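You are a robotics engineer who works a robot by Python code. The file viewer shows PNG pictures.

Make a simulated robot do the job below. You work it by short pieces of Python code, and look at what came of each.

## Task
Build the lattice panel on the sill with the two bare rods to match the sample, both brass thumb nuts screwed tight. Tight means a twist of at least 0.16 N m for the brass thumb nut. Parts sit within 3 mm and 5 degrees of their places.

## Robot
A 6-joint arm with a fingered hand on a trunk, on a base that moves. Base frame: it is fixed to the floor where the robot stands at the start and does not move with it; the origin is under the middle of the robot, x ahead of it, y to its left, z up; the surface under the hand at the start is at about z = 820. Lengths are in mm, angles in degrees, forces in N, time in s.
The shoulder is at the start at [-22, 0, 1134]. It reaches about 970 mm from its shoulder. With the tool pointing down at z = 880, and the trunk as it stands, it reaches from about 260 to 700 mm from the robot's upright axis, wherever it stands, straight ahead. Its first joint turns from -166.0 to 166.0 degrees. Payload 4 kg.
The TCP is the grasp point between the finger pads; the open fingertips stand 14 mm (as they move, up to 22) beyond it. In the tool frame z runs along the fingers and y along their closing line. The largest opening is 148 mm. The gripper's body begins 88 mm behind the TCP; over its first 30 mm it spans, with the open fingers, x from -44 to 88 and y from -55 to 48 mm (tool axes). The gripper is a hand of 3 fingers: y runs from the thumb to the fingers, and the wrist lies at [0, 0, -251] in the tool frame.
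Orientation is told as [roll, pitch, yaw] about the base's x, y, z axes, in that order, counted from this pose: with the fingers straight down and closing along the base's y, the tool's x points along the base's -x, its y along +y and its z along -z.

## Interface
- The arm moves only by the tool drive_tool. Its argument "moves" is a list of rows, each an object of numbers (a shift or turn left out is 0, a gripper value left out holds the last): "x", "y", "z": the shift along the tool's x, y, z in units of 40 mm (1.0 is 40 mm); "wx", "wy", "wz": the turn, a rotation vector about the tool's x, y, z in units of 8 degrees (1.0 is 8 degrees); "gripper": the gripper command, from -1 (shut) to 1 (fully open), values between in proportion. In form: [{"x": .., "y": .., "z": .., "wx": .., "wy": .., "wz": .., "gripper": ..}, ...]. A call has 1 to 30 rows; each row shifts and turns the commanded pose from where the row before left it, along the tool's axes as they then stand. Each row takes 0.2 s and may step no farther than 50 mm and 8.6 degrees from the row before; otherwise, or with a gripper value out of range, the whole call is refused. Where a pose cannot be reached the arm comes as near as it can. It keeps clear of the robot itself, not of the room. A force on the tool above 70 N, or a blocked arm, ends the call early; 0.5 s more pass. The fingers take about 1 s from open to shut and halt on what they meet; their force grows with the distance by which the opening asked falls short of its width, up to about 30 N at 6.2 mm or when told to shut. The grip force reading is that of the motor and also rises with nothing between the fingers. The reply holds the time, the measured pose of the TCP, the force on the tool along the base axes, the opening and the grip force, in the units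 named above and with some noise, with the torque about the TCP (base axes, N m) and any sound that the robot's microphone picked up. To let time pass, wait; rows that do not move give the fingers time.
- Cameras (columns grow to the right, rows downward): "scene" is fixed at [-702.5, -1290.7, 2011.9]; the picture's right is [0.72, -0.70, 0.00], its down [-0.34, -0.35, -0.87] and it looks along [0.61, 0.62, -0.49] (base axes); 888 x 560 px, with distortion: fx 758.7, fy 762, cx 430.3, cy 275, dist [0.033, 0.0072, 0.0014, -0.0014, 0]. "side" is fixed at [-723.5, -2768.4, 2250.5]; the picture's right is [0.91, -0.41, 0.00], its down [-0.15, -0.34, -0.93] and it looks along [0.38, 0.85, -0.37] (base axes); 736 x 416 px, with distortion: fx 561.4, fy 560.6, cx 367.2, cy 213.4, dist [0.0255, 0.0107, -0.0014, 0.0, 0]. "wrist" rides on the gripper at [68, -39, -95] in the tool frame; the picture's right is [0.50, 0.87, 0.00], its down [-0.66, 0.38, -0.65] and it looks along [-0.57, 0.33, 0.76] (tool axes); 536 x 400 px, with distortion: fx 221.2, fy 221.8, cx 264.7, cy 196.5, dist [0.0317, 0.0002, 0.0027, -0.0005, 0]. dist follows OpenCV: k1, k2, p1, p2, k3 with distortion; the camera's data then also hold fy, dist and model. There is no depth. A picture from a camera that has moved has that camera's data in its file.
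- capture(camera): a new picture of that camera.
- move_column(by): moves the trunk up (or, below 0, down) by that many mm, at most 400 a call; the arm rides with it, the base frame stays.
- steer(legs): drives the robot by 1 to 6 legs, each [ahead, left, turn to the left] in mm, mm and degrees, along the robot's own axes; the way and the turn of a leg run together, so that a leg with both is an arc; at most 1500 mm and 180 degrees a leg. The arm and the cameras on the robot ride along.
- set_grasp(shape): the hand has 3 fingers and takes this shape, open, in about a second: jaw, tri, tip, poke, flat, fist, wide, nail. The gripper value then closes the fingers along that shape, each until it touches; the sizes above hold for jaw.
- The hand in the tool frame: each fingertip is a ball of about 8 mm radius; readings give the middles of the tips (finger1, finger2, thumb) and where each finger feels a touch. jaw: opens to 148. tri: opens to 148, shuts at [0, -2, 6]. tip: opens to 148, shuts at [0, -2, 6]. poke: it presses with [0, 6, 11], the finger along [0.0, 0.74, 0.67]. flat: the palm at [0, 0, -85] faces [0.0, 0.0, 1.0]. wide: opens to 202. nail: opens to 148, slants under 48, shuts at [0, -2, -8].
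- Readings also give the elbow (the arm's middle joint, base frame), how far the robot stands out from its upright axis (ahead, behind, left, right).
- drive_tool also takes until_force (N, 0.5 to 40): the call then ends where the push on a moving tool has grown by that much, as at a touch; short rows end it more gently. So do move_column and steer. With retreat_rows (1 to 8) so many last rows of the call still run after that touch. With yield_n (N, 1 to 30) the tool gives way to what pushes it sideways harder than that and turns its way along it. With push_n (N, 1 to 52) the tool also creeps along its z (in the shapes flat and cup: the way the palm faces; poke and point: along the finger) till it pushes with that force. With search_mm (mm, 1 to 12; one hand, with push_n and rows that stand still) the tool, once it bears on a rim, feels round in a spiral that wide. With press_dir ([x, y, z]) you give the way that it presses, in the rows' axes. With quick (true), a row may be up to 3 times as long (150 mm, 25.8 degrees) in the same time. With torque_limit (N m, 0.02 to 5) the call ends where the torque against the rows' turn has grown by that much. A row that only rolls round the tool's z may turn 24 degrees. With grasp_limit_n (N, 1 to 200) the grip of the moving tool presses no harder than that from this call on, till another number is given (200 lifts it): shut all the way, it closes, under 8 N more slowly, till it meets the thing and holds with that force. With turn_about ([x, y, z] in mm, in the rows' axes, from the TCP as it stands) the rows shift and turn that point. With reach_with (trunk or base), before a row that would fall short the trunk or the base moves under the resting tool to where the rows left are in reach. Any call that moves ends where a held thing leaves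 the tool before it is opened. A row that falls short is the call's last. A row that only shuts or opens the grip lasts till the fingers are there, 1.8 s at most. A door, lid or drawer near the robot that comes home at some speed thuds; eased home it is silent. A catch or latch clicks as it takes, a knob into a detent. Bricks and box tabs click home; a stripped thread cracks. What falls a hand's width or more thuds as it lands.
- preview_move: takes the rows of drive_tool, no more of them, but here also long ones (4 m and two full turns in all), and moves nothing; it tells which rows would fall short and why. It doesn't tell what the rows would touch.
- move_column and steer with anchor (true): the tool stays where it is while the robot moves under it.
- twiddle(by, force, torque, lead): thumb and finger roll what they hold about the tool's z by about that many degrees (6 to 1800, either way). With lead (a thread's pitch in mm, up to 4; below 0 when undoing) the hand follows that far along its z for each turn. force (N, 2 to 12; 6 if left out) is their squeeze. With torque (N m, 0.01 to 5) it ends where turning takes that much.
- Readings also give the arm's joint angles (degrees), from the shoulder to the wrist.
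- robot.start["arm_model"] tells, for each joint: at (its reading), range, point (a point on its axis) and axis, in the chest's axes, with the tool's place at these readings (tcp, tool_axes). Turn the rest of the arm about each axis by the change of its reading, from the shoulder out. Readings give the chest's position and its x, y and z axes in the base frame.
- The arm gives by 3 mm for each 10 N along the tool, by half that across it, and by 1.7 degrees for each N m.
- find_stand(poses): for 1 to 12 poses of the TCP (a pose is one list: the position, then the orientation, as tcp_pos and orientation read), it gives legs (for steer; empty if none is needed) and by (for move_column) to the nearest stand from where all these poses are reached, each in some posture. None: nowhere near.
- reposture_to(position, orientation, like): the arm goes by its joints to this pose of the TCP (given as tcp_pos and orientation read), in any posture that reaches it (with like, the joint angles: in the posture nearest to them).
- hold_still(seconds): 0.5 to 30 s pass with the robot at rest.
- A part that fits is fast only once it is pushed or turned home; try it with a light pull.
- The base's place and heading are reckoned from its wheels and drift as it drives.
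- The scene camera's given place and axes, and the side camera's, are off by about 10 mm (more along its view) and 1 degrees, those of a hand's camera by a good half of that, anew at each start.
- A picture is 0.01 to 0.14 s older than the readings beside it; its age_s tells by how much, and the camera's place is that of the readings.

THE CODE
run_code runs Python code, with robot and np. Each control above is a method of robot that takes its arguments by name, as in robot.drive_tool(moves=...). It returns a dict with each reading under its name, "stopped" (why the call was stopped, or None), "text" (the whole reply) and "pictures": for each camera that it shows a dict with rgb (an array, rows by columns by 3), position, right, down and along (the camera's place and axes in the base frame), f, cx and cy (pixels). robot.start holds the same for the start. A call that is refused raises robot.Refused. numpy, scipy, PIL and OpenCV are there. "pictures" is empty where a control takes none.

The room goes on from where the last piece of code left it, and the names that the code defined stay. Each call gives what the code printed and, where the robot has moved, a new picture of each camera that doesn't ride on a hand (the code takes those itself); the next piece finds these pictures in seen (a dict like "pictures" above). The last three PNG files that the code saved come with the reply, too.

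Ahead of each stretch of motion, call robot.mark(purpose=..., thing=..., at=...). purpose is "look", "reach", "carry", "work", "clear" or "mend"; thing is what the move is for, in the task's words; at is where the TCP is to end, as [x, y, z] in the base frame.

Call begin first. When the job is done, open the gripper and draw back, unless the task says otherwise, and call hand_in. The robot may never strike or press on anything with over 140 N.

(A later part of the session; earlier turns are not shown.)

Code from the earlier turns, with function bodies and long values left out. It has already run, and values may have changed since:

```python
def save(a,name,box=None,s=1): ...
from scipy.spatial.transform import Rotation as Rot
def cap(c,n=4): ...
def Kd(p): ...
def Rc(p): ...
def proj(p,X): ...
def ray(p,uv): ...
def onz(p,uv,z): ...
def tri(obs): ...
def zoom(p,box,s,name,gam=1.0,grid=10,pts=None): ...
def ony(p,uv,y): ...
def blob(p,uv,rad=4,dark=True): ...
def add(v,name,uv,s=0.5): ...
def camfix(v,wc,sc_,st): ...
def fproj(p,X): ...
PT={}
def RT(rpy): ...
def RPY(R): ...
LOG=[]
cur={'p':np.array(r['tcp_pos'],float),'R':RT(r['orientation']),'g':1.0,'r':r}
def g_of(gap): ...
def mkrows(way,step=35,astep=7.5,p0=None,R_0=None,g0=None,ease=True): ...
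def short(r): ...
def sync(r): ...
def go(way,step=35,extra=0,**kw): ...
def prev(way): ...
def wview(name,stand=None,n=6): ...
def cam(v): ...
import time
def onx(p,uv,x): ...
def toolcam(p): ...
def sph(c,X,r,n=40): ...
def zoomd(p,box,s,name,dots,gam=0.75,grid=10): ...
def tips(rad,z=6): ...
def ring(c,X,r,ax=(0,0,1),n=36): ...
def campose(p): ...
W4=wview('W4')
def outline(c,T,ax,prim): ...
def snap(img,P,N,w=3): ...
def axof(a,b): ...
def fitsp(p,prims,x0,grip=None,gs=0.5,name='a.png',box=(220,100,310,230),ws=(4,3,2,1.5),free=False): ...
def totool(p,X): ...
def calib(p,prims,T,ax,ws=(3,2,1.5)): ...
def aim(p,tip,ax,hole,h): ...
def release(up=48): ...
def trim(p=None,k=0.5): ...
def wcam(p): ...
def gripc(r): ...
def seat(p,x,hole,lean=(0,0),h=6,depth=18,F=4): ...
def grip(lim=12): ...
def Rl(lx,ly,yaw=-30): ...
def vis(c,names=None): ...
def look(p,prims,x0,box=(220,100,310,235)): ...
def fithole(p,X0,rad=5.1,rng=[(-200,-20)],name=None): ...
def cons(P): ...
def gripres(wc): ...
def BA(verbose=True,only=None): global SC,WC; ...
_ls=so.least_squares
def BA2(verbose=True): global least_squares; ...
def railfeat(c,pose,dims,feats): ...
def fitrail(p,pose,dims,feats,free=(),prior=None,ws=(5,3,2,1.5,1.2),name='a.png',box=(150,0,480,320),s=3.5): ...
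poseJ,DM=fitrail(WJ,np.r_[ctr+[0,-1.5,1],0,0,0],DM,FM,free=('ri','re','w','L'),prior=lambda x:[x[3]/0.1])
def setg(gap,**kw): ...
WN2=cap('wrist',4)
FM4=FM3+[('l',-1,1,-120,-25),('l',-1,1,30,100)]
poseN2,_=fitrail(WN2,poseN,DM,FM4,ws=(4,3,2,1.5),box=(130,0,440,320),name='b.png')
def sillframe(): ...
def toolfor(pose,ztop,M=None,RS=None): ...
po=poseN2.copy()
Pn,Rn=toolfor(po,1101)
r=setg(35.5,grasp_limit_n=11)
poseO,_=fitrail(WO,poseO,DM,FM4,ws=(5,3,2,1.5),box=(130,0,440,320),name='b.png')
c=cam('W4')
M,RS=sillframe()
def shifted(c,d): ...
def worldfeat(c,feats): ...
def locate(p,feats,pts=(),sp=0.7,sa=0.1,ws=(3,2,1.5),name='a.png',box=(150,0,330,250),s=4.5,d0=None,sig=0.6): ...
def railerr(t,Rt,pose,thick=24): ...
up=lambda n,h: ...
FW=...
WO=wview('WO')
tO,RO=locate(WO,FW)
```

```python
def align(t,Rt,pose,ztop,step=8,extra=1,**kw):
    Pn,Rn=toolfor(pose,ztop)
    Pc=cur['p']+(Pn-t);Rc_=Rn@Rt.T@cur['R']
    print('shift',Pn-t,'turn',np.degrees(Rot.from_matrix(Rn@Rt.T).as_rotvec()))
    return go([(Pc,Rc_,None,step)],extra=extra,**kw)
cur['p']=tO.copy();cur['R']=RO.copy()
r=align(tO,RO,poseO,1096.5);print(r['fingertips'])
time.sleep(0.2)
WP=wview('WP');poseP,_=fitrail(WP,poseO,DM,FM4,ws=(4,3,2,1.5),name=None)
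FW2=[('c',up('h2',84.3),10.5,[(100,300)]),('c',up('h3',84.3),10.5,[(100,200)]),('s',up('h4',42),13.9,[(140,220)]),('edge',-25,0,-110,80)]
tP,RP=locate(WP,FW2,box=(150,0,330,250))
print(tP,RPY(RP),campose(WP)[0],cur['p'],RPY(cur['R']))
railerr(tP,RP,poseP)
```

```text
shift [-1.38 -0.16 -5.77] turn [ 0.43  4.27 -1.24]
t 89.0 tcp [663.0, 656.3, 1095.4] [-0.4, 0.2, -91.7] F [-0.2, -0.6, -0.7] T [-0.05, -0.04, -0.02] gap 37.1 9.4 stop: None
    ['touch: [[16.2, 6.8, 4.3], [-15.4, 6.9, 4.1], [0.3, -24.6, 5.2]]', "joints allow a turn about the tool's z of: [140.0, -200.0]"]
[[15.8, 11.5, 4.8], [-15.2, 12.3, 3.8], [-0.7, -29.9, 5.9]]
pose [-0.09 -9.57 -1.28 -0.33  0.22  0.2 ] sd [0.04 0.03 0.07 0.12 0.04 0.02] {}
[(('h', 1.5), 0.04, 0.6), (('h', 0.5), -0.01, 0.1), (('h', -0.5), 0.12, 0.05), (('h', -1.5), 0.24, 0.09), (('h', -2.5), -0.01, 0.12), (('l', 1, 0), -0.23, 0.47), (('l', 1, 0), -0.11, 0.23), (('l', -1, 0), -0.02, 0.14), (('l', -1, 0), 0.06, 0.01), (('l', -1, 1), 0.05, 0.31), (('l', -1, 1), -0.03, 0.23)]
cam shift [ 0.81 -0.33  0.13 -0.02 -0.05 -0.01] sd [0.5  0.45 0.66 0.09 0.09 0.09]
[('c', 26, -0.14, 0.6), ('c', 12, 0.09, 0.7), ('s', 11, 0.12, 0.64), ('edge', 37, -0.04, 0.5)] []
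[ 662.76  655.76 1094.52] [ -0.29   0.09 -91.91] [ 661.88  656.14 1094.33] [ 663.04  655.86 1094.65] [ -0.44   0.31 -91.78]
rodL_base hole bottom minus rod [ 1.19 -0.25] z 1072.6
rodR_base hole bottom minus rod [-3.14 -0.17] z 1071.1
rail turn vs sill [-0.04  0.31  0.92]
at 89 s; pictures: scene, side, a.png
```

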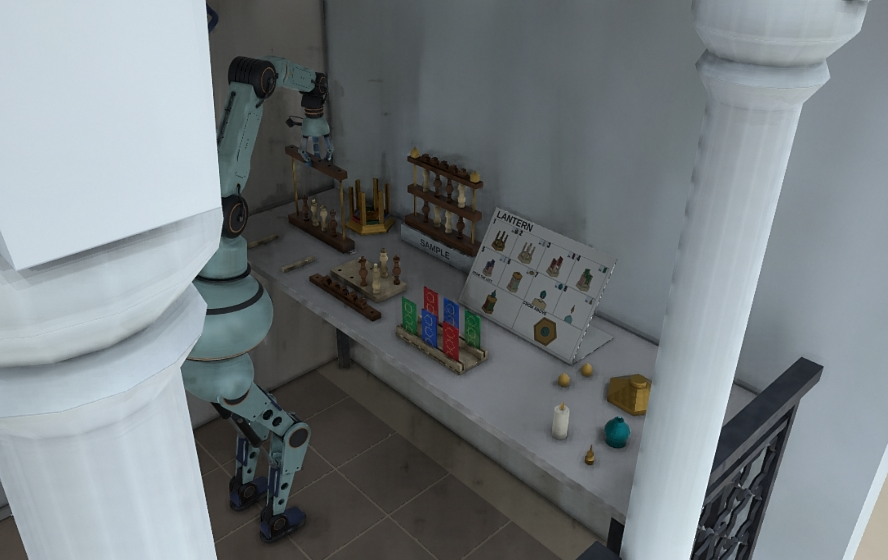

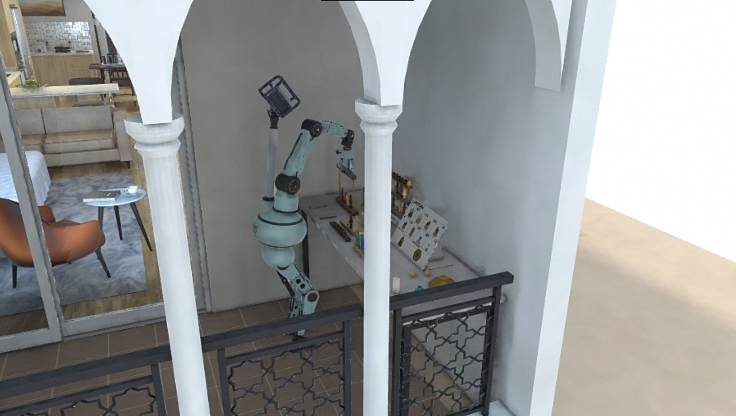

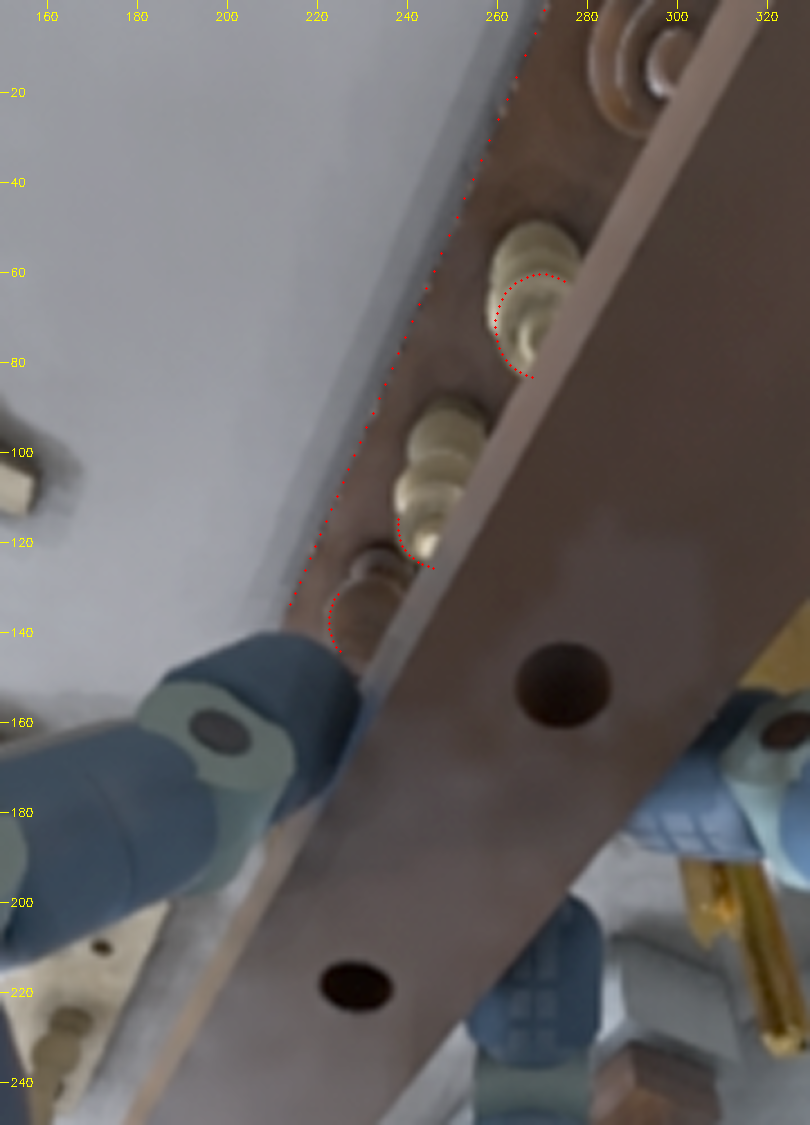

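```python
WP=wview('WP');poseP,_=fitrail(WP,poseP,DM,FM4,ws=(3,2,1.5),name=None)
r=align(tP,RP,poseP,1094.8);print(r['fingertips'])
time.sleep(0.2)
def measure(nm,pose,FWx=None,dims=None,feats=None,thick=24):
    p=wview(nm);po,_=fitrail(p,pose,dims or DM,feats or FM4,ws=(4,3,2,1.5),name=None)
    t,R=locate(p,FWx or FW2,box=(150,0,330,250))
    print(t,RPY(R),campose(p)[0],cur['p'],RPY(cur['R']));railerr(t,R,po,thick);return p,po,t,R
WQ,poseQ,tQ,RQ=measure('WQ',poseP)
```

```text
pose [-0.09 -9.57 -1.29 -0.32  0.22  0.2 ] sd [0.04 0.03 0.07 0.12 0.04 0.02] {}
[(('h', 1.5), 0.04, 0.6), (('h', 0.5), -0.01, 0.1), (('h', -0.5), 0.13, 0.06), (('h', -1.5), 0.24, 0.09), (('h', -2.5), -0.02, 0.14), (('l', 1, 0), -0.16, 0.46), (('l', 1, 0), -0.13, 0.17), (('l', -1, 0), -0.04, 0.12), (('l', -1, 0), 0.06, 0.07), (('l', -1, 1), 0.03, 0.32), (('l', -1, 1), -0.02, 0.22)]
shift [ 1.    0.48 -1.06] turn [-0.31  0.03  0.92]
t 89.9 tcp [663.2, 656.2, 1092.8] [-0.4, 0.2, -90.9] F [-0.7, 0.8, -1.5] T [-0.02, 0.03, -0.01] gap 38.3 11.3 stop: None
    ['touch: [[17.4, 7.0, 4.0], [-15.8, 7.8, 3.6], [-0.1, -24.7, 5.6]]', "joints allow a turn about the tool's z of: [140.0, -200.0]"]
[[17.1, 11.8, 4.6], [-15.0, 12.4, 3.6], [-0.7, -29.9, 5.9]]
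pose [-0.04 -9.56 -1.35 -0.13 -0.4   0.3 ] sd [0.04 0.03 0.07 0.12 0.04 0.02] {}
[(('h', 1.5), -0.2, 0.48), (('h', 0.5), 0.01, 0.1), (('h', -0.5), 0.12, 0.06), (('h', -1.5), 0.27, 0.08), (('h', -2.5), -0.03, 0.1), (('l', 1, 0), -0.28, 0.5), (('l', 1, 0), -0.16, 0.13), (('l', -1, 0), -0.05, 0.27), (('l', -1, 0), 0.1, 0.0), (('l', -1, 1), 0.1, 0.18), (('l', -1, 1), -0.03, 0.15)]
cam shift [ 1.45 -0.63  0.25 -0.06 -0.09 -0.01] sd [0.59 0.49 0.67 0.09 0.11 0.09]
[('c', 26, -0.08, 0.64), ('c', 13, 0.08, 0.7), ('s', 11, 0.2, 0.63), ('edge', 37, -0.11, 0.41)] []
[ 663.48  656.28 1092.61] [ -0.28   0.04 -91.01] [ 661.89  657.   1092.23] [ 664.04  656.35 1093.59] [ -0.47  -0.01 -90.86]
rodL_base hole bottom minus rod [-0.04 -0.07] z 1069.2
rodR_base hole bottom minus rod [-0.64 -0.07] z 1070.9
rail turn vs sill [ 0.15 -0.36  0.13]
at 90 s; pictures: scene, side, a.png
```

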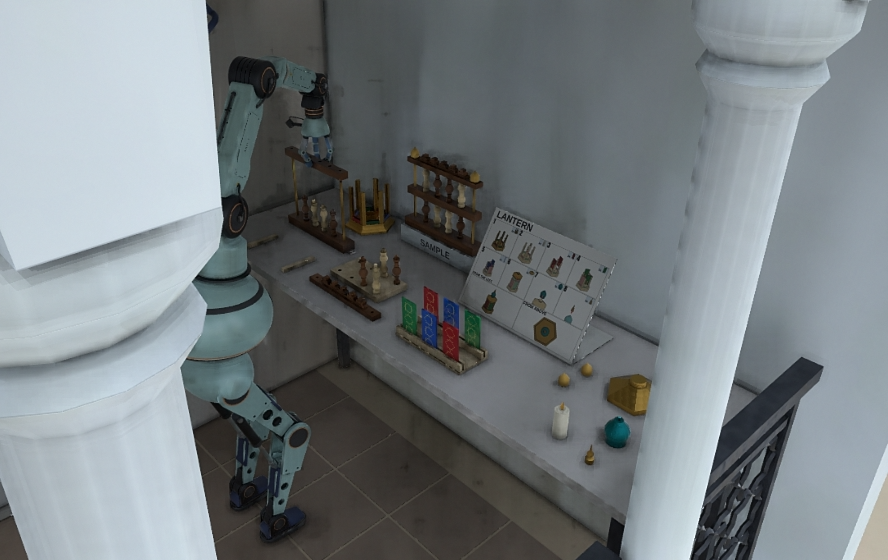

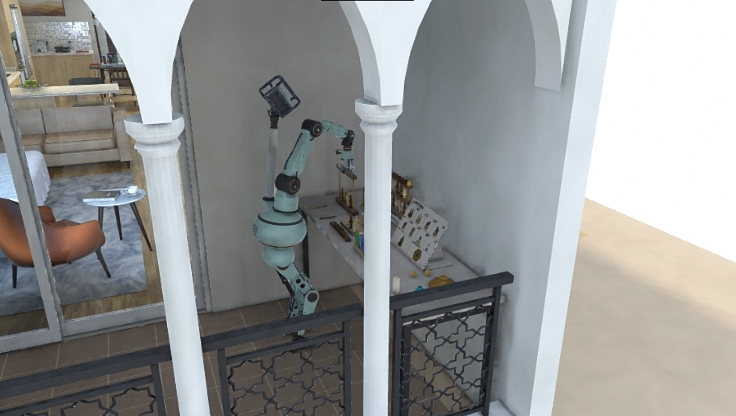

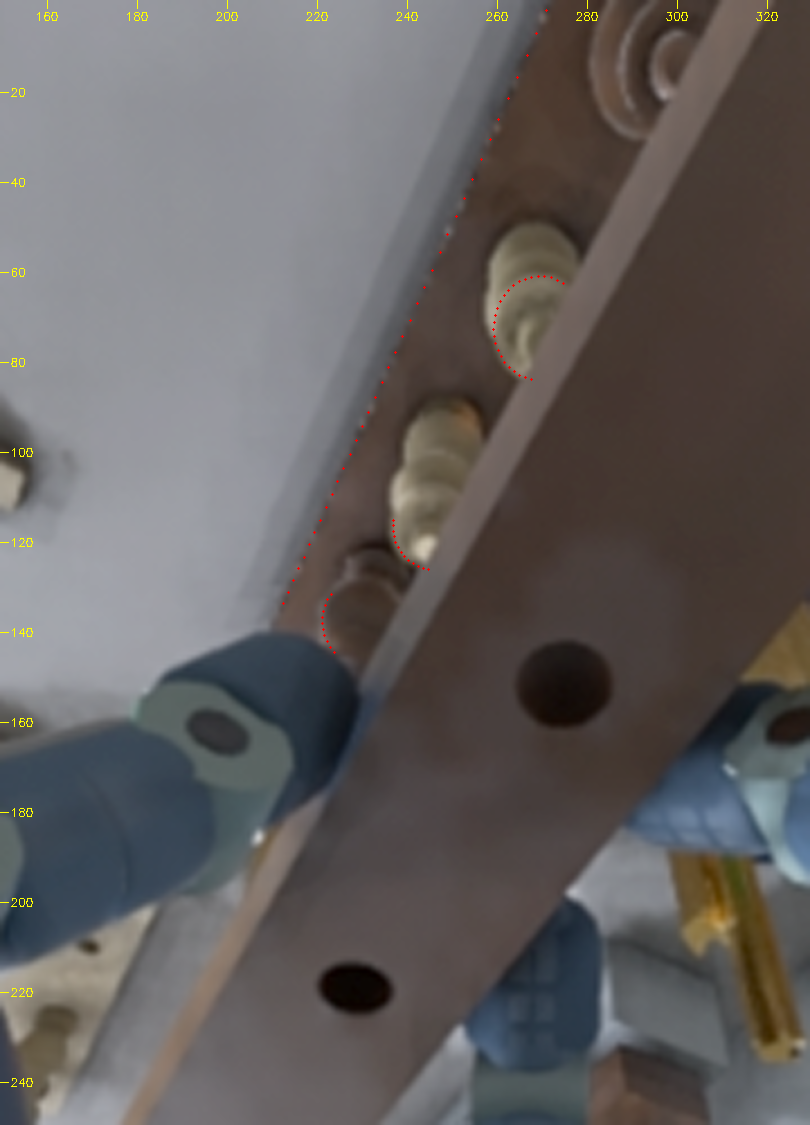

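```python
robot.mark(purpose='carry',thing='middle rail',at=[663.8,656.3,952])
p0=cur['p'].copy();R0c=cur['R'].copy()
r=go([(p0+[0.4,0,-2],None,None,2),(p0+[0.4,0,-12],None,None,2.5)],until_force=2.5);print(r['fingertips'])
WR,poseR,tR,RR=measure('WR',poseQ)
```

```text
t 91.4 tcp [663.6, 656.8, 1080.5] [-0.4, 0.1, -90.9] F [1.2, 0.5, -1.6] T [-0.01, 0.03, -0.03] gap 38.0 11.2 stop: None
    ['touch: [[16.8, 7.3, 3.7], [-15.8, 6.8, 3.5], [0.5, -25.2, 6.3]]', "joints allow a turn about the tool's z of: [140.0, -200.0]"]
[[17.1, 11.8, 4.6], [-15.0, 11.7, 3.7], [-0.7, -29.9, 5.9]]
pose [-0.2  -9.8  -1.32 -0.23 -0.28  0.51] sd [0.04 0.03 0.07 0.12 0.04 0.02] {}
[(('h', 1.5), -0.1, 0.48), (('h', 0.5), -0.02, 0.1), (('h', -0.5), 0.14, 0.08), (('h', -1.5), 0.25, 0.09), (('h', -2.5), 0.01, 0.1), (('l', 1, 0), -0.29, 0.47), (('l', 1, 0), -0.09, 0.14), (('l', -1, 0), -0.02, 0.21), (('l', -1, 0), 0.1, 0.0), (('l', -1, 1), 0.06, 0.3), (('l', -1, 1), -0.03, 0.18)]
cam shift [ 0.44  0.28 -0.21  0.03 -0.04  0.04] sd [0.44 0.44 0.66 0.09 0.08 0.09]
[('c', 25, -0.08, 0.54), ('c', 13, -0.11, 0.46), ('s', 8, 0.21, 0.85), ('edge', 37, -0.06, 0.48)] []
[ 664.39  656.73 1081.31] [ -0.34   0.13 -91.01] [ 663.84  656.37 1081.53] [ 664.44  656.35 1081.59] [ -0.47  -0.01 -90.86]
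rodL_base hole bottom minus rod [1.12 0.31] z 1058.3
rodR_base hole bottom minus rod [-0.42  0.31] z 1059.0
rail turn vs sill [ 0.1  -0.15  0.33]
at 91 s; pictures: scene, side, a.png
```

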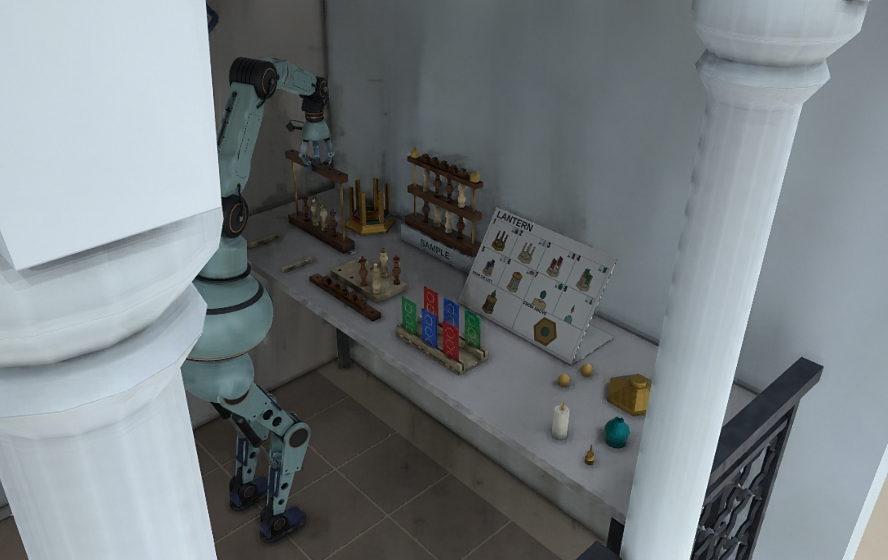

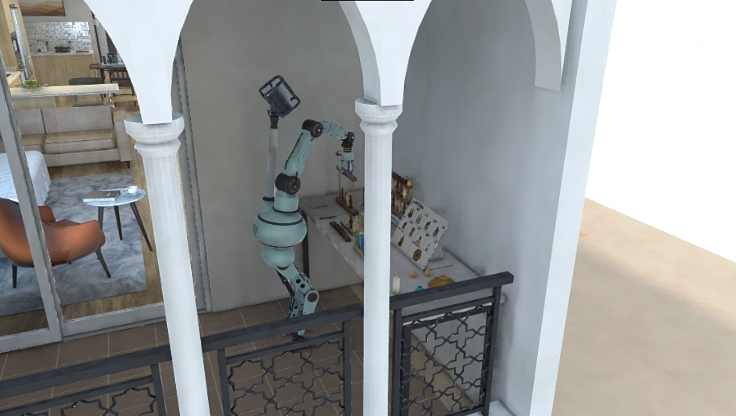

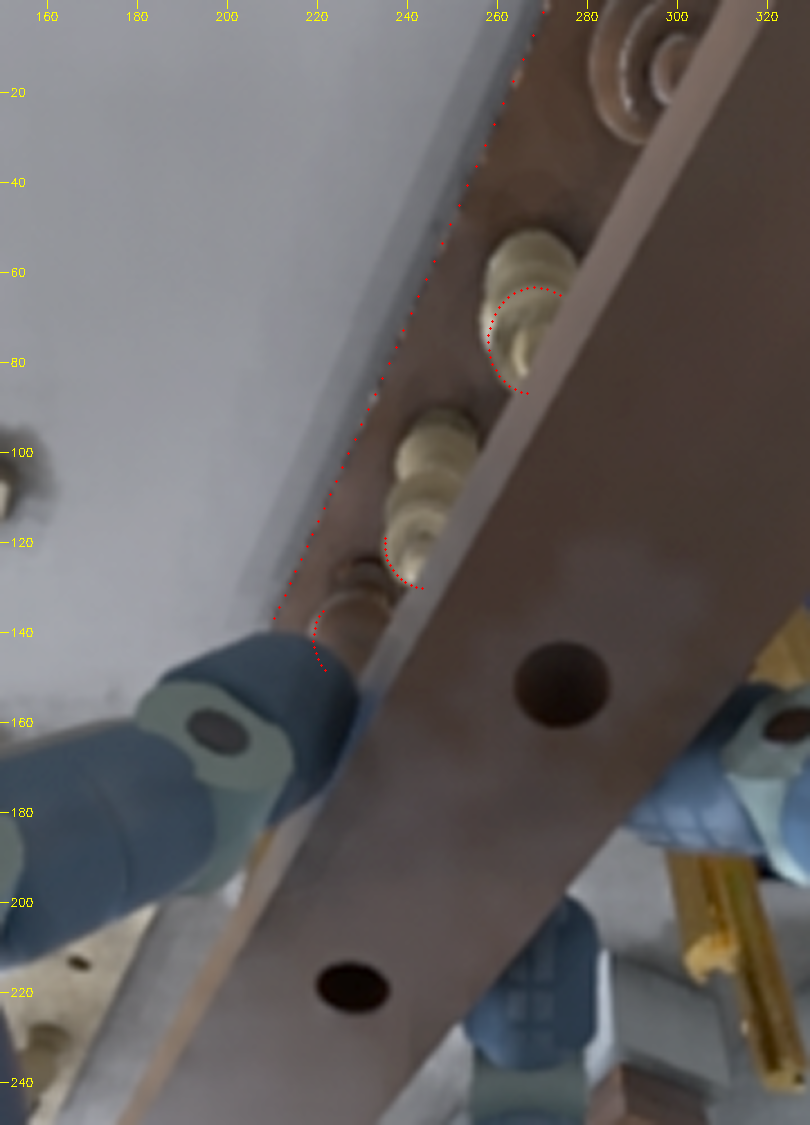

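```python
p0=cur['p'].copy()
r=go([(np.r_[p0[0]-0.4,p0[1],1060],None,None,5),(np.r_[p0[0]-0.4,p0[1],968],None,None,5),(np.r_[p0[0]-0.4,p0[1],948],None,None,2.5)],until_force=4.5) if False else None
rows,p_,R_,g_=mkrows([(np.r_[p0[0]-0.4,p0[1],1060],None,None,11),(np.r_[p0[0]-0.4,p0[1],968],None,None,10),(np.r_[p0[0]-0.4,p0[1],948],None,None,2.5)]);print(len(rows))
r=go([(np.r_[p0[0]-0.4,p0[1],1060],None,None,11),(np.r_[p0[0]-0.4,p0[1],968],None,None,10),(np.r_[p0[0]-0.4,p0[1],948],None,None,2.5)],until_force=4.5);print(r['fingertips'])
WS=wview('WS');poseS,_=fitrail(WS,poseR,DM,FM4,ws=(5,3,2,1.5),name=None)
t,R=campose(WS);railerr(t,R,poseS)
zoom(WS,(0,0,536,400),2.3,'a.png',0.7,grid=50)
```

```text
20
t 92.5 tcp [665.2, 657.6, 1077.2] [-0.4, 0.2, -90.9] F [-0.4, -1.3, -1.3] T [-0.01, -0.01, -0.02] gap 38.0 11.1 stop: stopped in row 2: the force on the tool changed by as much as was asked; the commanded pose now lies on the row's line, as far along as the tool got
    ['touch: [[17.2, 7.0, 4.0], [-15.6, 7.1, 4.2], [-0.2, -25.1, 6.1]]', "joints allow a turn about the tool's z of: [140.0, -200.0]", "stopped in row 2: the force on the tool changed by as much as was asked; the commanded pose now lies on the row's line, as far along as the tool got"]
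[[17.1, 11.8, 4.6], [-15.0, 11.7, 3.7], [-0.7, -29.9, 5.9]]
pose [-0.14 -9.99 -1.32 -0.35 -0.25  0.32] sd [0.04 0.03 0.07 0.13 0.04 0.02] {}
[(('h', 1.5), -0.15, 0.48), (('h', 0.5), -0.03, 0.09), (('h', -0.5), 0.15, 0.1), (('h', -1.5), 0.25, 0.09), (('h', -2.5), -0.0, 0.11), (('l', 1, 0), -0.24, 0.44), (('l', 1, 0), 0.04, 0.42), (('l', -1, 0), -0.04, 0.19), (('l', -1, 0), 0.15, 0.07), (('l', -1, 1), 0.01, 0.37), (('l', -1, 1), -0.09, 0.39)]
rodL_base hole bottom minus rod [0.01 0.7 ] z 1055.7
rodR_base hole bottom minus rod [-0.72  0.68] z 1056.6
rail turn vs sill [-0.01 -0.18  0.16]
at 92 s; pictures: scene, side, a.png
```

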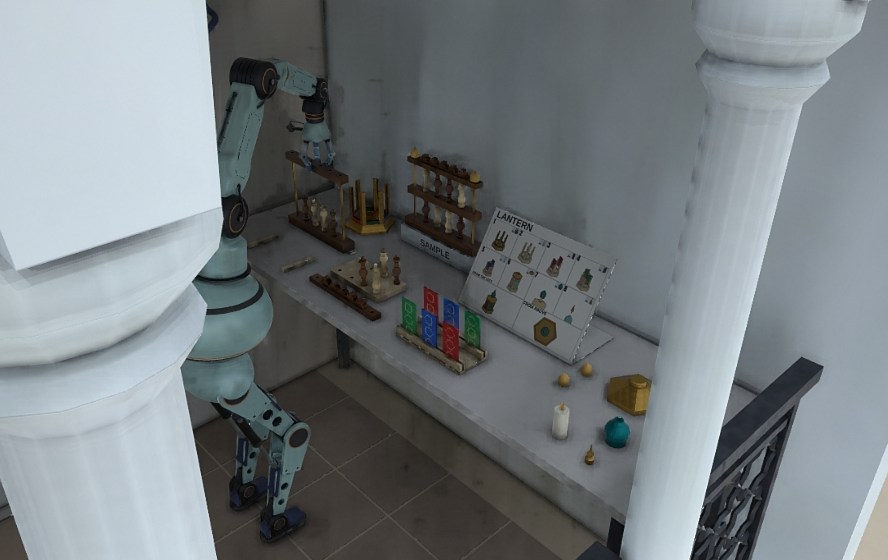

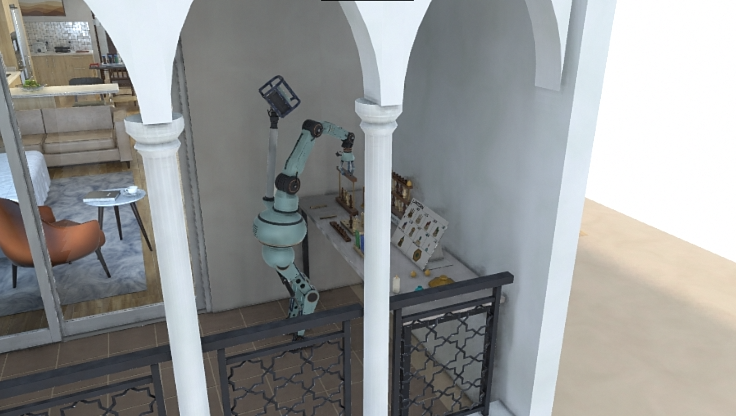

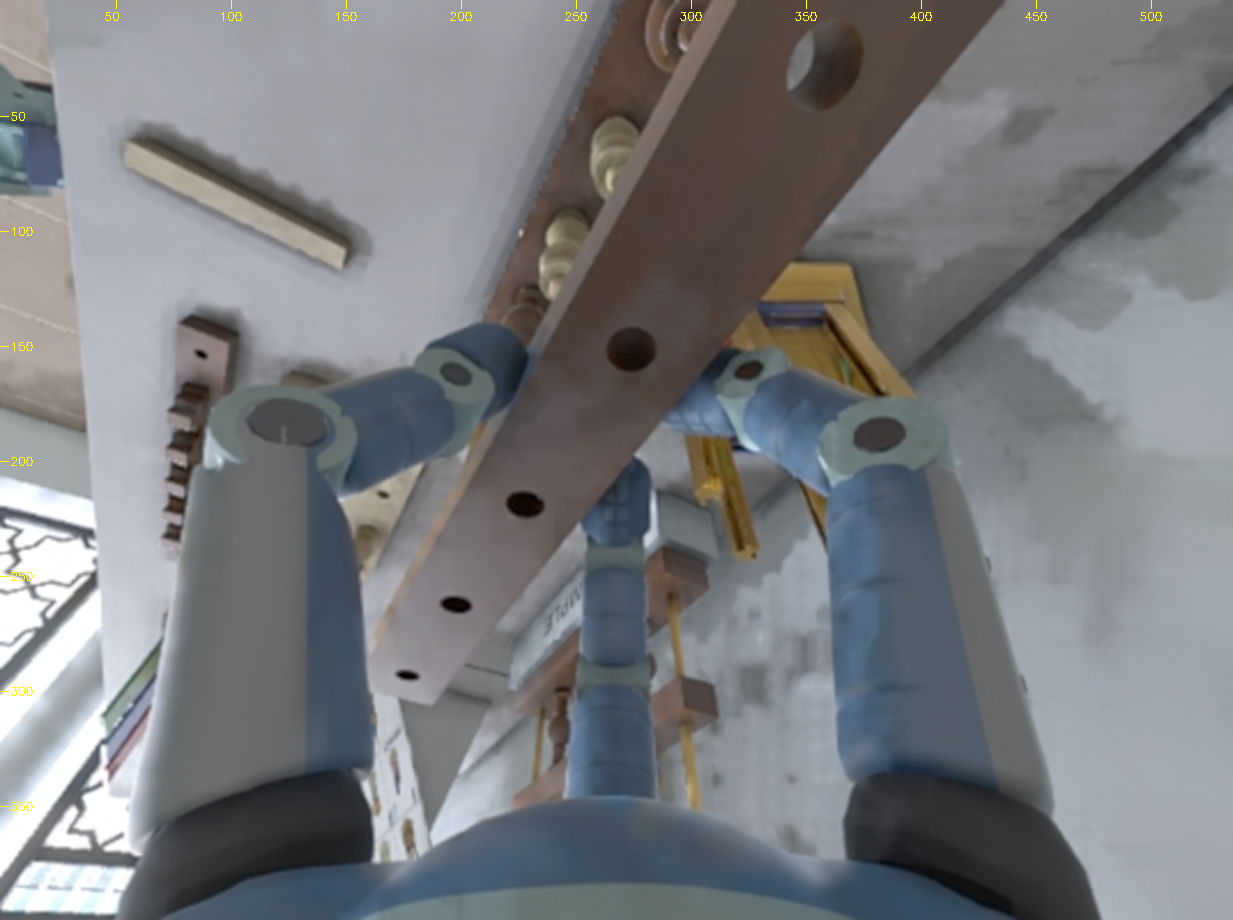

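```python
WS,poseS,tS,RS_=measure('WS',poseS)
S2=cap('scene',8);zoom(S2,(275,125,365,200),12,'b.png',0.65)
print(LOG[-1]['text'])
```

```text
pose [ -0.12 -10.    -1.35  -0.36  -0.25   0.32] sd [0.04 0.03 0.07 0.12 0.04 0.02] {}
[(('h', 1.5), -0.16, 0.46), (('h', 0.5), -0.06, 0.07), (('h', -0.5), 0.16, 0.11), (('h', -1.5), 0.24, 0.09), (('h', -2.5), -0.0, 0.11), (('l', 1, 0), -0.25, 0.47), (('l', 1, 0), 0.03, 0.42), (('l', -1, 0), -0.04, 0.19), (('l', -1, 0), 0.16, 0.07), (('l', -1, 1), 0.0, 0.38), (('l', -1, 1), -0.08, 0.38)]
cam shift [ 0.94 -0.14 -0.19 -0.   -0.04 -0.01] sd [0.48 0.43 0.66 0.09 0.09 0.09]
[('c', 23, -0.27, 0.58), ('c', 12, -0.23, 0.37), ('s', 6, 0.54, 0.18), ('edge', 37, -0.03, 0.37)] []
[ 664.81  656.91 1078.61] [ -0.3    0.08 -91.03] [ 663.82  657.05 1078.77] [ 665.2  657.6 1077.2] [ -0.4   0.2 -90.9]
rodL_base hole bottom minus rod [1.02 0.58] z 1055.6
rodR_base hole bottom minus rod [0.27 0.56] z 1056.4
rail turn vs sill [-0.06 -0.17  0.16]
t: 92.5
tcp_pos: [665.2, 657.6, 1077.2]
orientation: [-0.4, 0.2, -90.9]
wrist_force: [-0.4, -1.3, -1.3]
torque: [-0.01, -0.01, -0.02]
finger_gap: 38.0
finger_force: 11.1
shape: jaw
fingertips: [[17.1, 11.8, 4.6], [-15.0, 11.7, 3.7], [-0.7, -29.9, 5.9]]
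touch: [[17.2, 7.0, 4.0], [-15.6, 7.1, 4.2], [-0.2, -25.1, 6.1]]
joint angles: [-25.8, 21.9, 0.0, 87.6, -3.1, 64.4, 27.6]
elbow: [373.6, 511.4, 1444.5]
joints allow a turn about the tool's z of: [140.0, -200.0]
trunk travel left (down, up): [-283.0, 34.0]
robot x, y, heading: [196.7, 435.9, -0.3]
stands out: [523.0, 272.0, 340.0, 260.0]
chest position: [145.9, 436.1, 1137.3]
chest axes: [[0.9923, -0.0052, -0.1237], [0.0052, 1.0, 0.0], [0.1237, -0.0006, 0.9923]]
stopped in row 2: the force on the tool changed by as much as was asked; the commanded pose now lies on the row's line, as far along as the tool got
at 92 s; pictures: a.png, b.png
```

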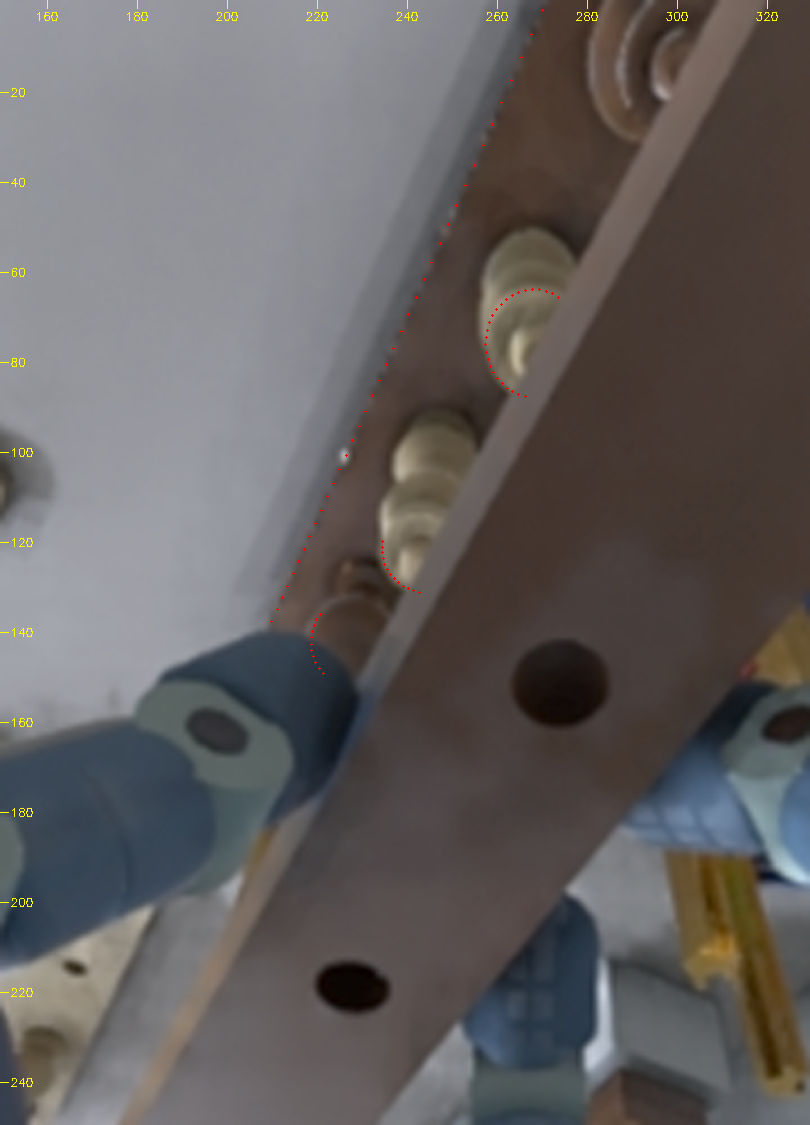

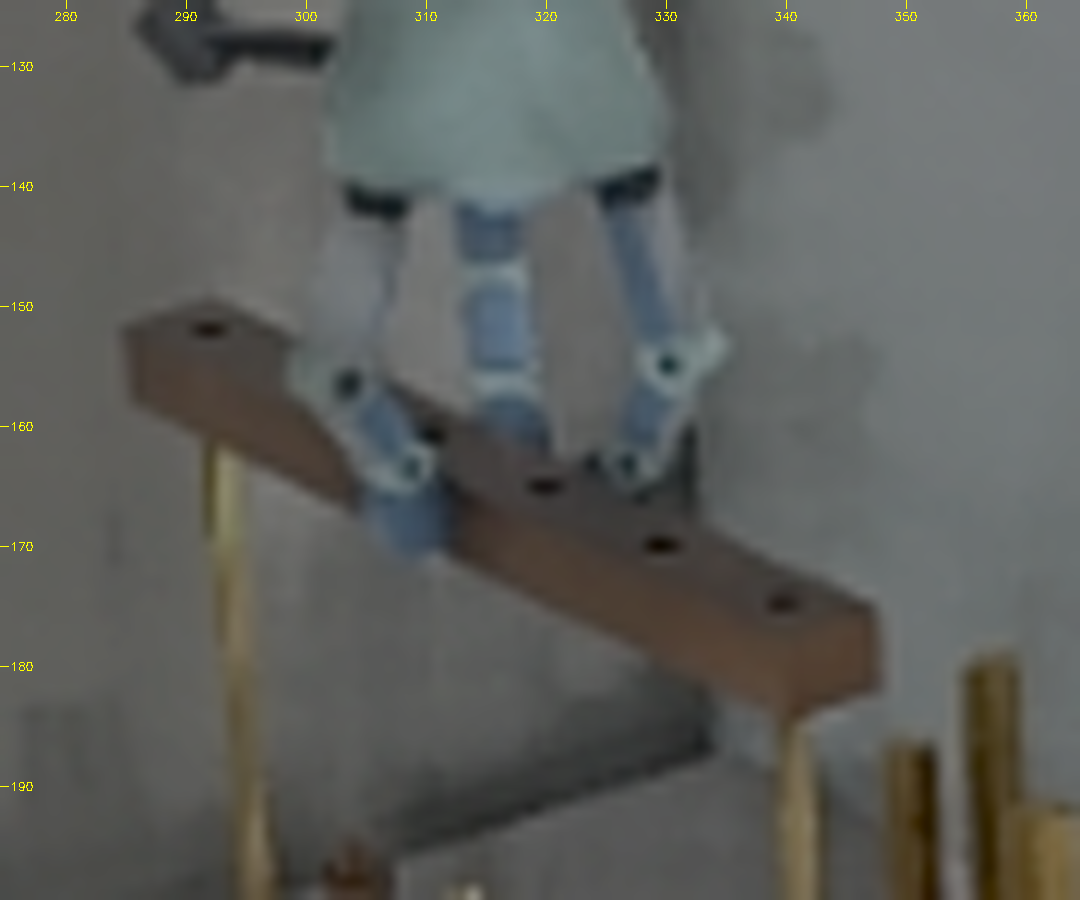

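```python
cur['p']=tS.copy();cur['R']=RS_.copy()
p0=tS+[-1.0,-0.7,0]
r=go([(p0+[0,0,-0.5],None,None,2),(np.r_[p0[:2],1062],None,None,2.5)],until_force=4.5);print(r['fingertips'])
WT,poseT,tT,RT_=measure('WT',poseS)
```

```text
t 94.4 tcp [662.4, 656.8, 1061.5] [-0.4, 0.1, -90.9] F [-0.2, 0.7, -1.0] T [0.01, -0.02, 0.03] gap 38.0 11.4 stop: None
    ['touch: [[16.3, 7.4, 3.9], [-14.1, 7.0, 4.0], [-0.7, -24.8, 6.3]]', "joints allow a turn about the tool's z of: [140.0, -200.0]"]
[[17.1, 11.8, 4.6], [-15.0, 11.7, 3.7], [-0.7, -29.9, 5.9]]
pose [-0.24 -9.93 -1.17 -0.32 -0.25  0.27] sd [0.04 0.03 0.07 0.13 0.05 0.02] {}
[(('h', 1.5), -0.12, 0.5), (('h', 0.5), -0.04, 0.11), (('h', -0.5), 0.12, 0.06), (('h', -1.5), 0.22, 0.11), (('h', -2.5), -0.01, 0.66), (('l', 1, 0), -0.2, 0.4), (('l', 1, 0), -0.02, 0.26), (('l', -1, 0), -0.04, 0.23), (('l', -1, 0), 0.06, 0.05), (('l', -1, 1), 0.07, 0.29), (('l', -1, 1), -0.07, 0.4)]
cam shift [ 0.25 -0.5  -0.23 -0.02 -0.02  0.02] sd [0.41 0.45 0.67 0.09 0.08 0.09]
[('c', 20, -0.17, 0.77), ('c', 10, -0.11, 0.23), ('s', 1, 0.28, 0.0), ('edge', 37, -0.05, 0.47)] []
[ 663.75  656.25 1061.28] [ -0.39   0.03 -91.06] [ 663.44  656.78 1061.46] [ 663.81  656.21 1062.  ] [ -0.3    0.08 -91.03]
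rodL_base hole bottom minus rod [-0.05 -0.22] z 1038.0
rodR_base hole bottom minus rod [-0.74 -0.23] z 1039.0
rail turn vs sill [ 0.06 -0.22  0.15]
at 94 s; pictures: scene, side, a.png
```

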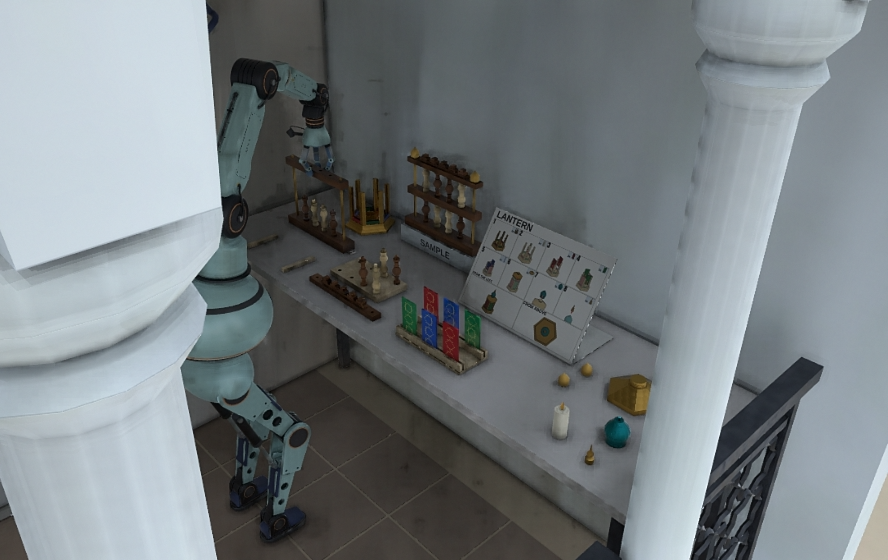

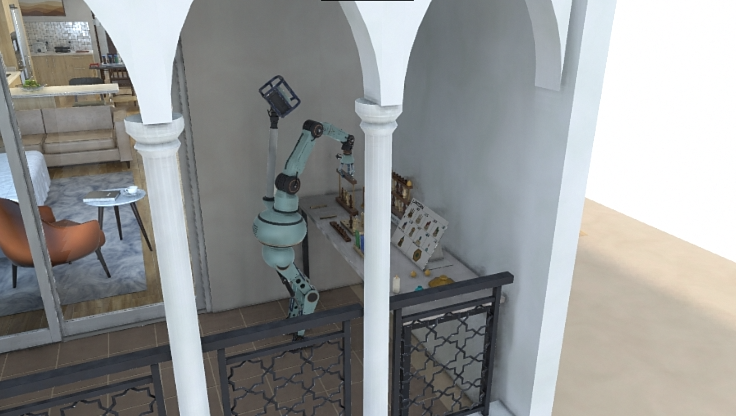

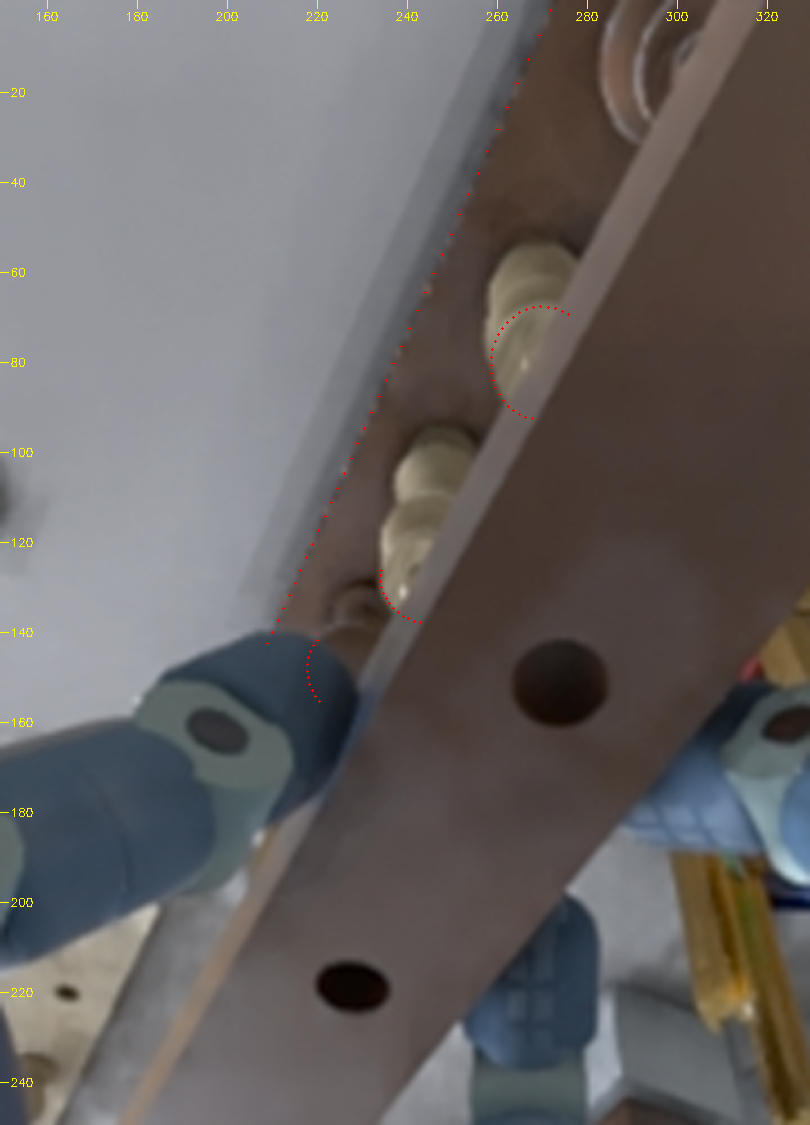

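```python
p0=cur['p'].copy()
r=go([(np.r_[p0[:2],970],None,None,4.7),(np.r_[p0[:2],948],None,None,2.5)],until_force=5);print(r['fingertips'])
WU=wview('WU');poseU,_=fitrail(WU,poseT,DM,FM4[:4]+FM4[5:],ws=(5,3,2,1.5),name=None)
t,R=campose(WU);railerr(t,R,poseU)
zoom(WU,(0,0,536,400),2.3,'a.png',0.7,grid=50)
S2=cap('scene',8);zoom(S2,(275,150,365,260),9,'b.png',0.6)
```

```text
t 100.7 tcp [664.1, 656.4, 953.0] [-0.5, 0.1, -90.9] F [1.2, 0.7, -0.6] T [-0.01, 0.03, 0.01] gap 38.0 11.6 stop: stopped in row 29: the force on the tool changed by as much as was asked; the commanded pose now lies on the row's line, as far along as the tool got
    ['touch: [[16.4, 7.2, 4.3], [-16.3, 6.7, 4.3], [0.4, -25.2, 5.7]]', "joints allow a turn about the tool's z of: [140.0, -200.0]", "stopped in row 29: the force on the tool changed by as much as was asked; the commanded pose now lies on the row's line, as far along as the tool got"]
[[17.1, 11.8, 4.6], [-16.4, 11.3, 3.4], [-0.7, -29.9, 5.9]]
pose [-0.16 -9.69 -1.03 -0.38 -0.17  0.25] sd [0.04 0.03 0.07 0.12 0.07 0.03] {}
[(('h', 1.5), -0.22, 0.12), (('h', 0.5), 0.26, 0.41), (('h', -0.5), 0.13, 0.1), (('h', -1.5), 0.28, 0.06), (('l', 1, 0), 0.12, 0.32), (('l', 1, 0), -0.13, 0.09), (('l', -1, 0), -0.04, 0.16), (('l', -1, 0), 0.06, 0.07), (('l', -1, 1), -0.03, 0.22), (('l', -1, 1), 0.03, 0.16)]
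rodL_base hole bottom minus rod [-1.12  0.34] z 931.3
rodR_base hole bottom minus rod [-1.63  0.31] z 931.9
rail turn vs sill [ 0.11 -0.13  0.11]
at 101 s; pictures: scene, side, a.png, b.png
```

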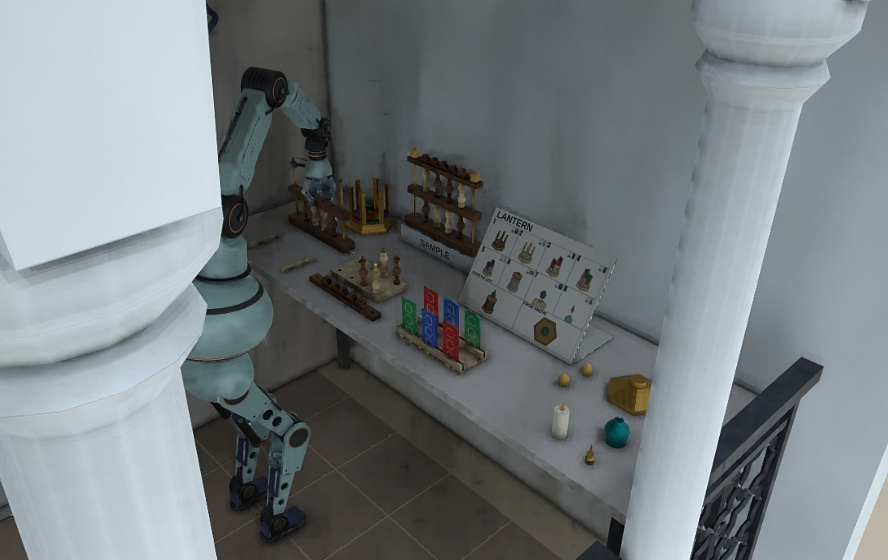

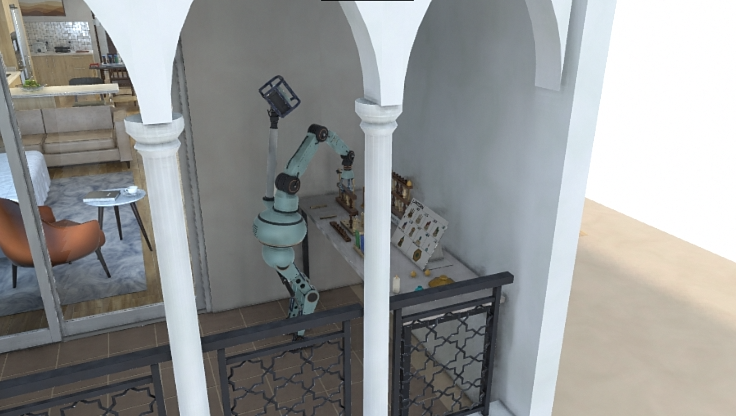

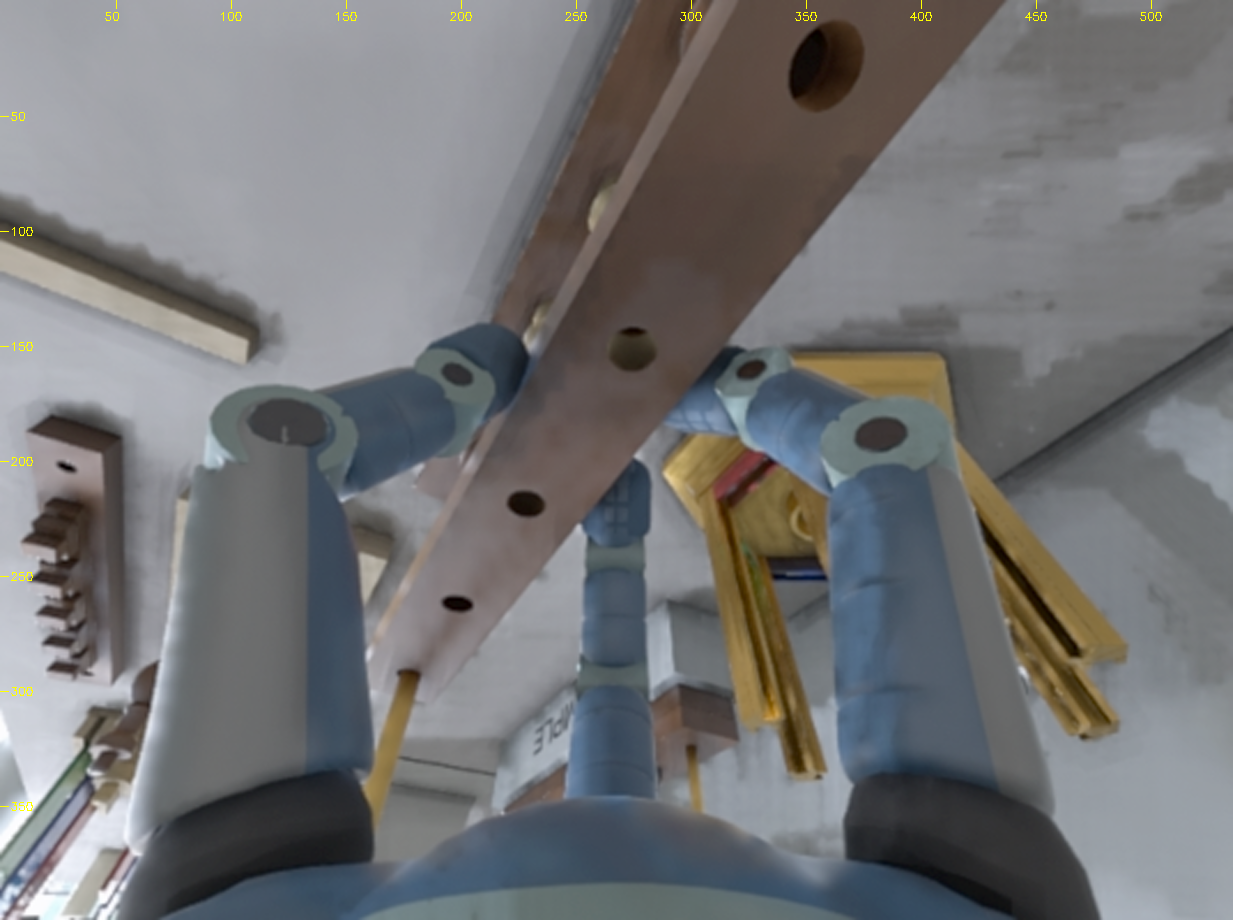

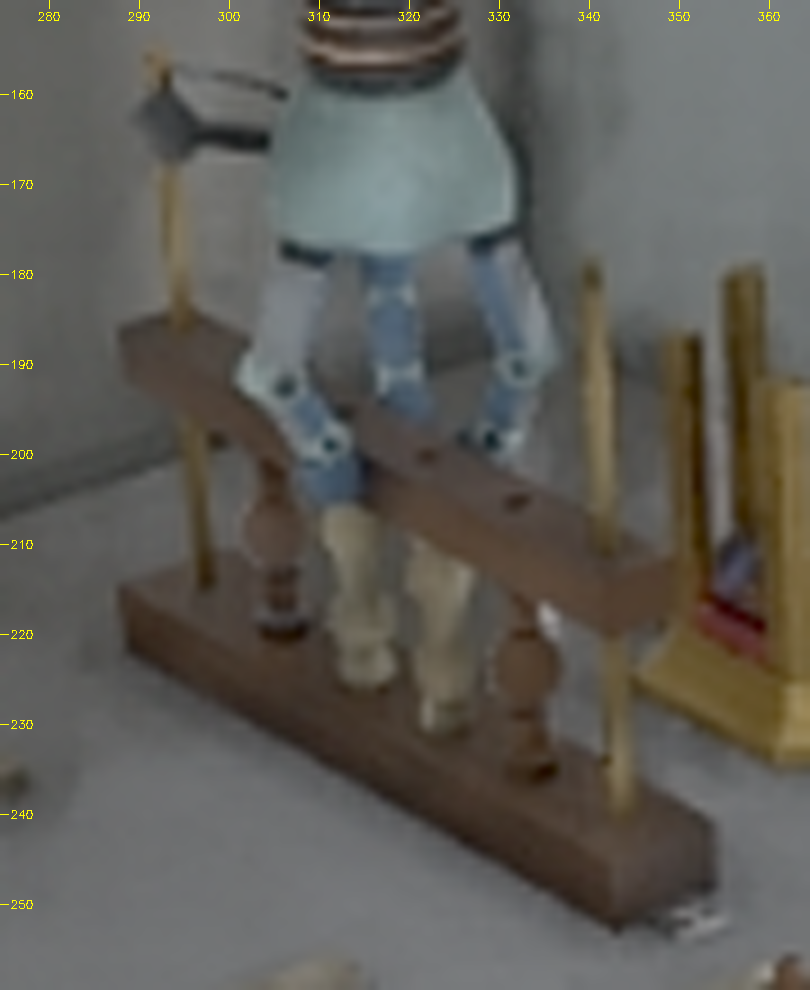

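```python
robot.mark(purpose='clear',thing='middle rail',at=[625,650,1050])
setg(66)
cur['p']=np.array([663.8,656.3,953.0])
r=go([(cur['p']+[0,0,35],None,None,25),([625,650,1050],[0,0,-45],g_of(44))])
time.sleep(0.4)
WV=wview('WV');trim(WV,0.6)
M,RS=sillframe()
zoom(WV,(0,0,536,400),2.5,'a.png',0.7,grid=50,pts=fproj(cam('WV'),np.array([PT[n]+[0,0,108] for n in ['rodL_base','h1','h2','h3','h4','rodR_base']])))
S2=cap('scene',8);zoom(S2,(275,150,365,260),9,'b.png',0.6)
```

```text
t 101.9 tcp [662.1, 657.6, 953.5] [-0.4, 0.2, -90.9] F [-0.2, 0.2, -0.3] T [-0.02, 0.0, -0.02] gap 68.6 0.0 stop: None
    ['mean force: [0.89, -0.07, 0.12]', "joints allow a turn about the tool's z of: [140.0, -200.0]"]
[[36.1, 21.4, 4.9], [-36.0, 21.0, 6.3], [-0.4, -41.8, 5.7]]
t 104.3 tcp [621.0, 651.1, 1049.8] [-0.2, -0.1, -45.0] F [0.7, -0.6, -0.1] T [0.0, 0.0, -0.01] gap 44.1 0.0 stop: None
    ["joints allow a turn about the tool's z of: [180.0, -150.0]"]
at 104 s; pictures: scene, side, a.png, b.png
```

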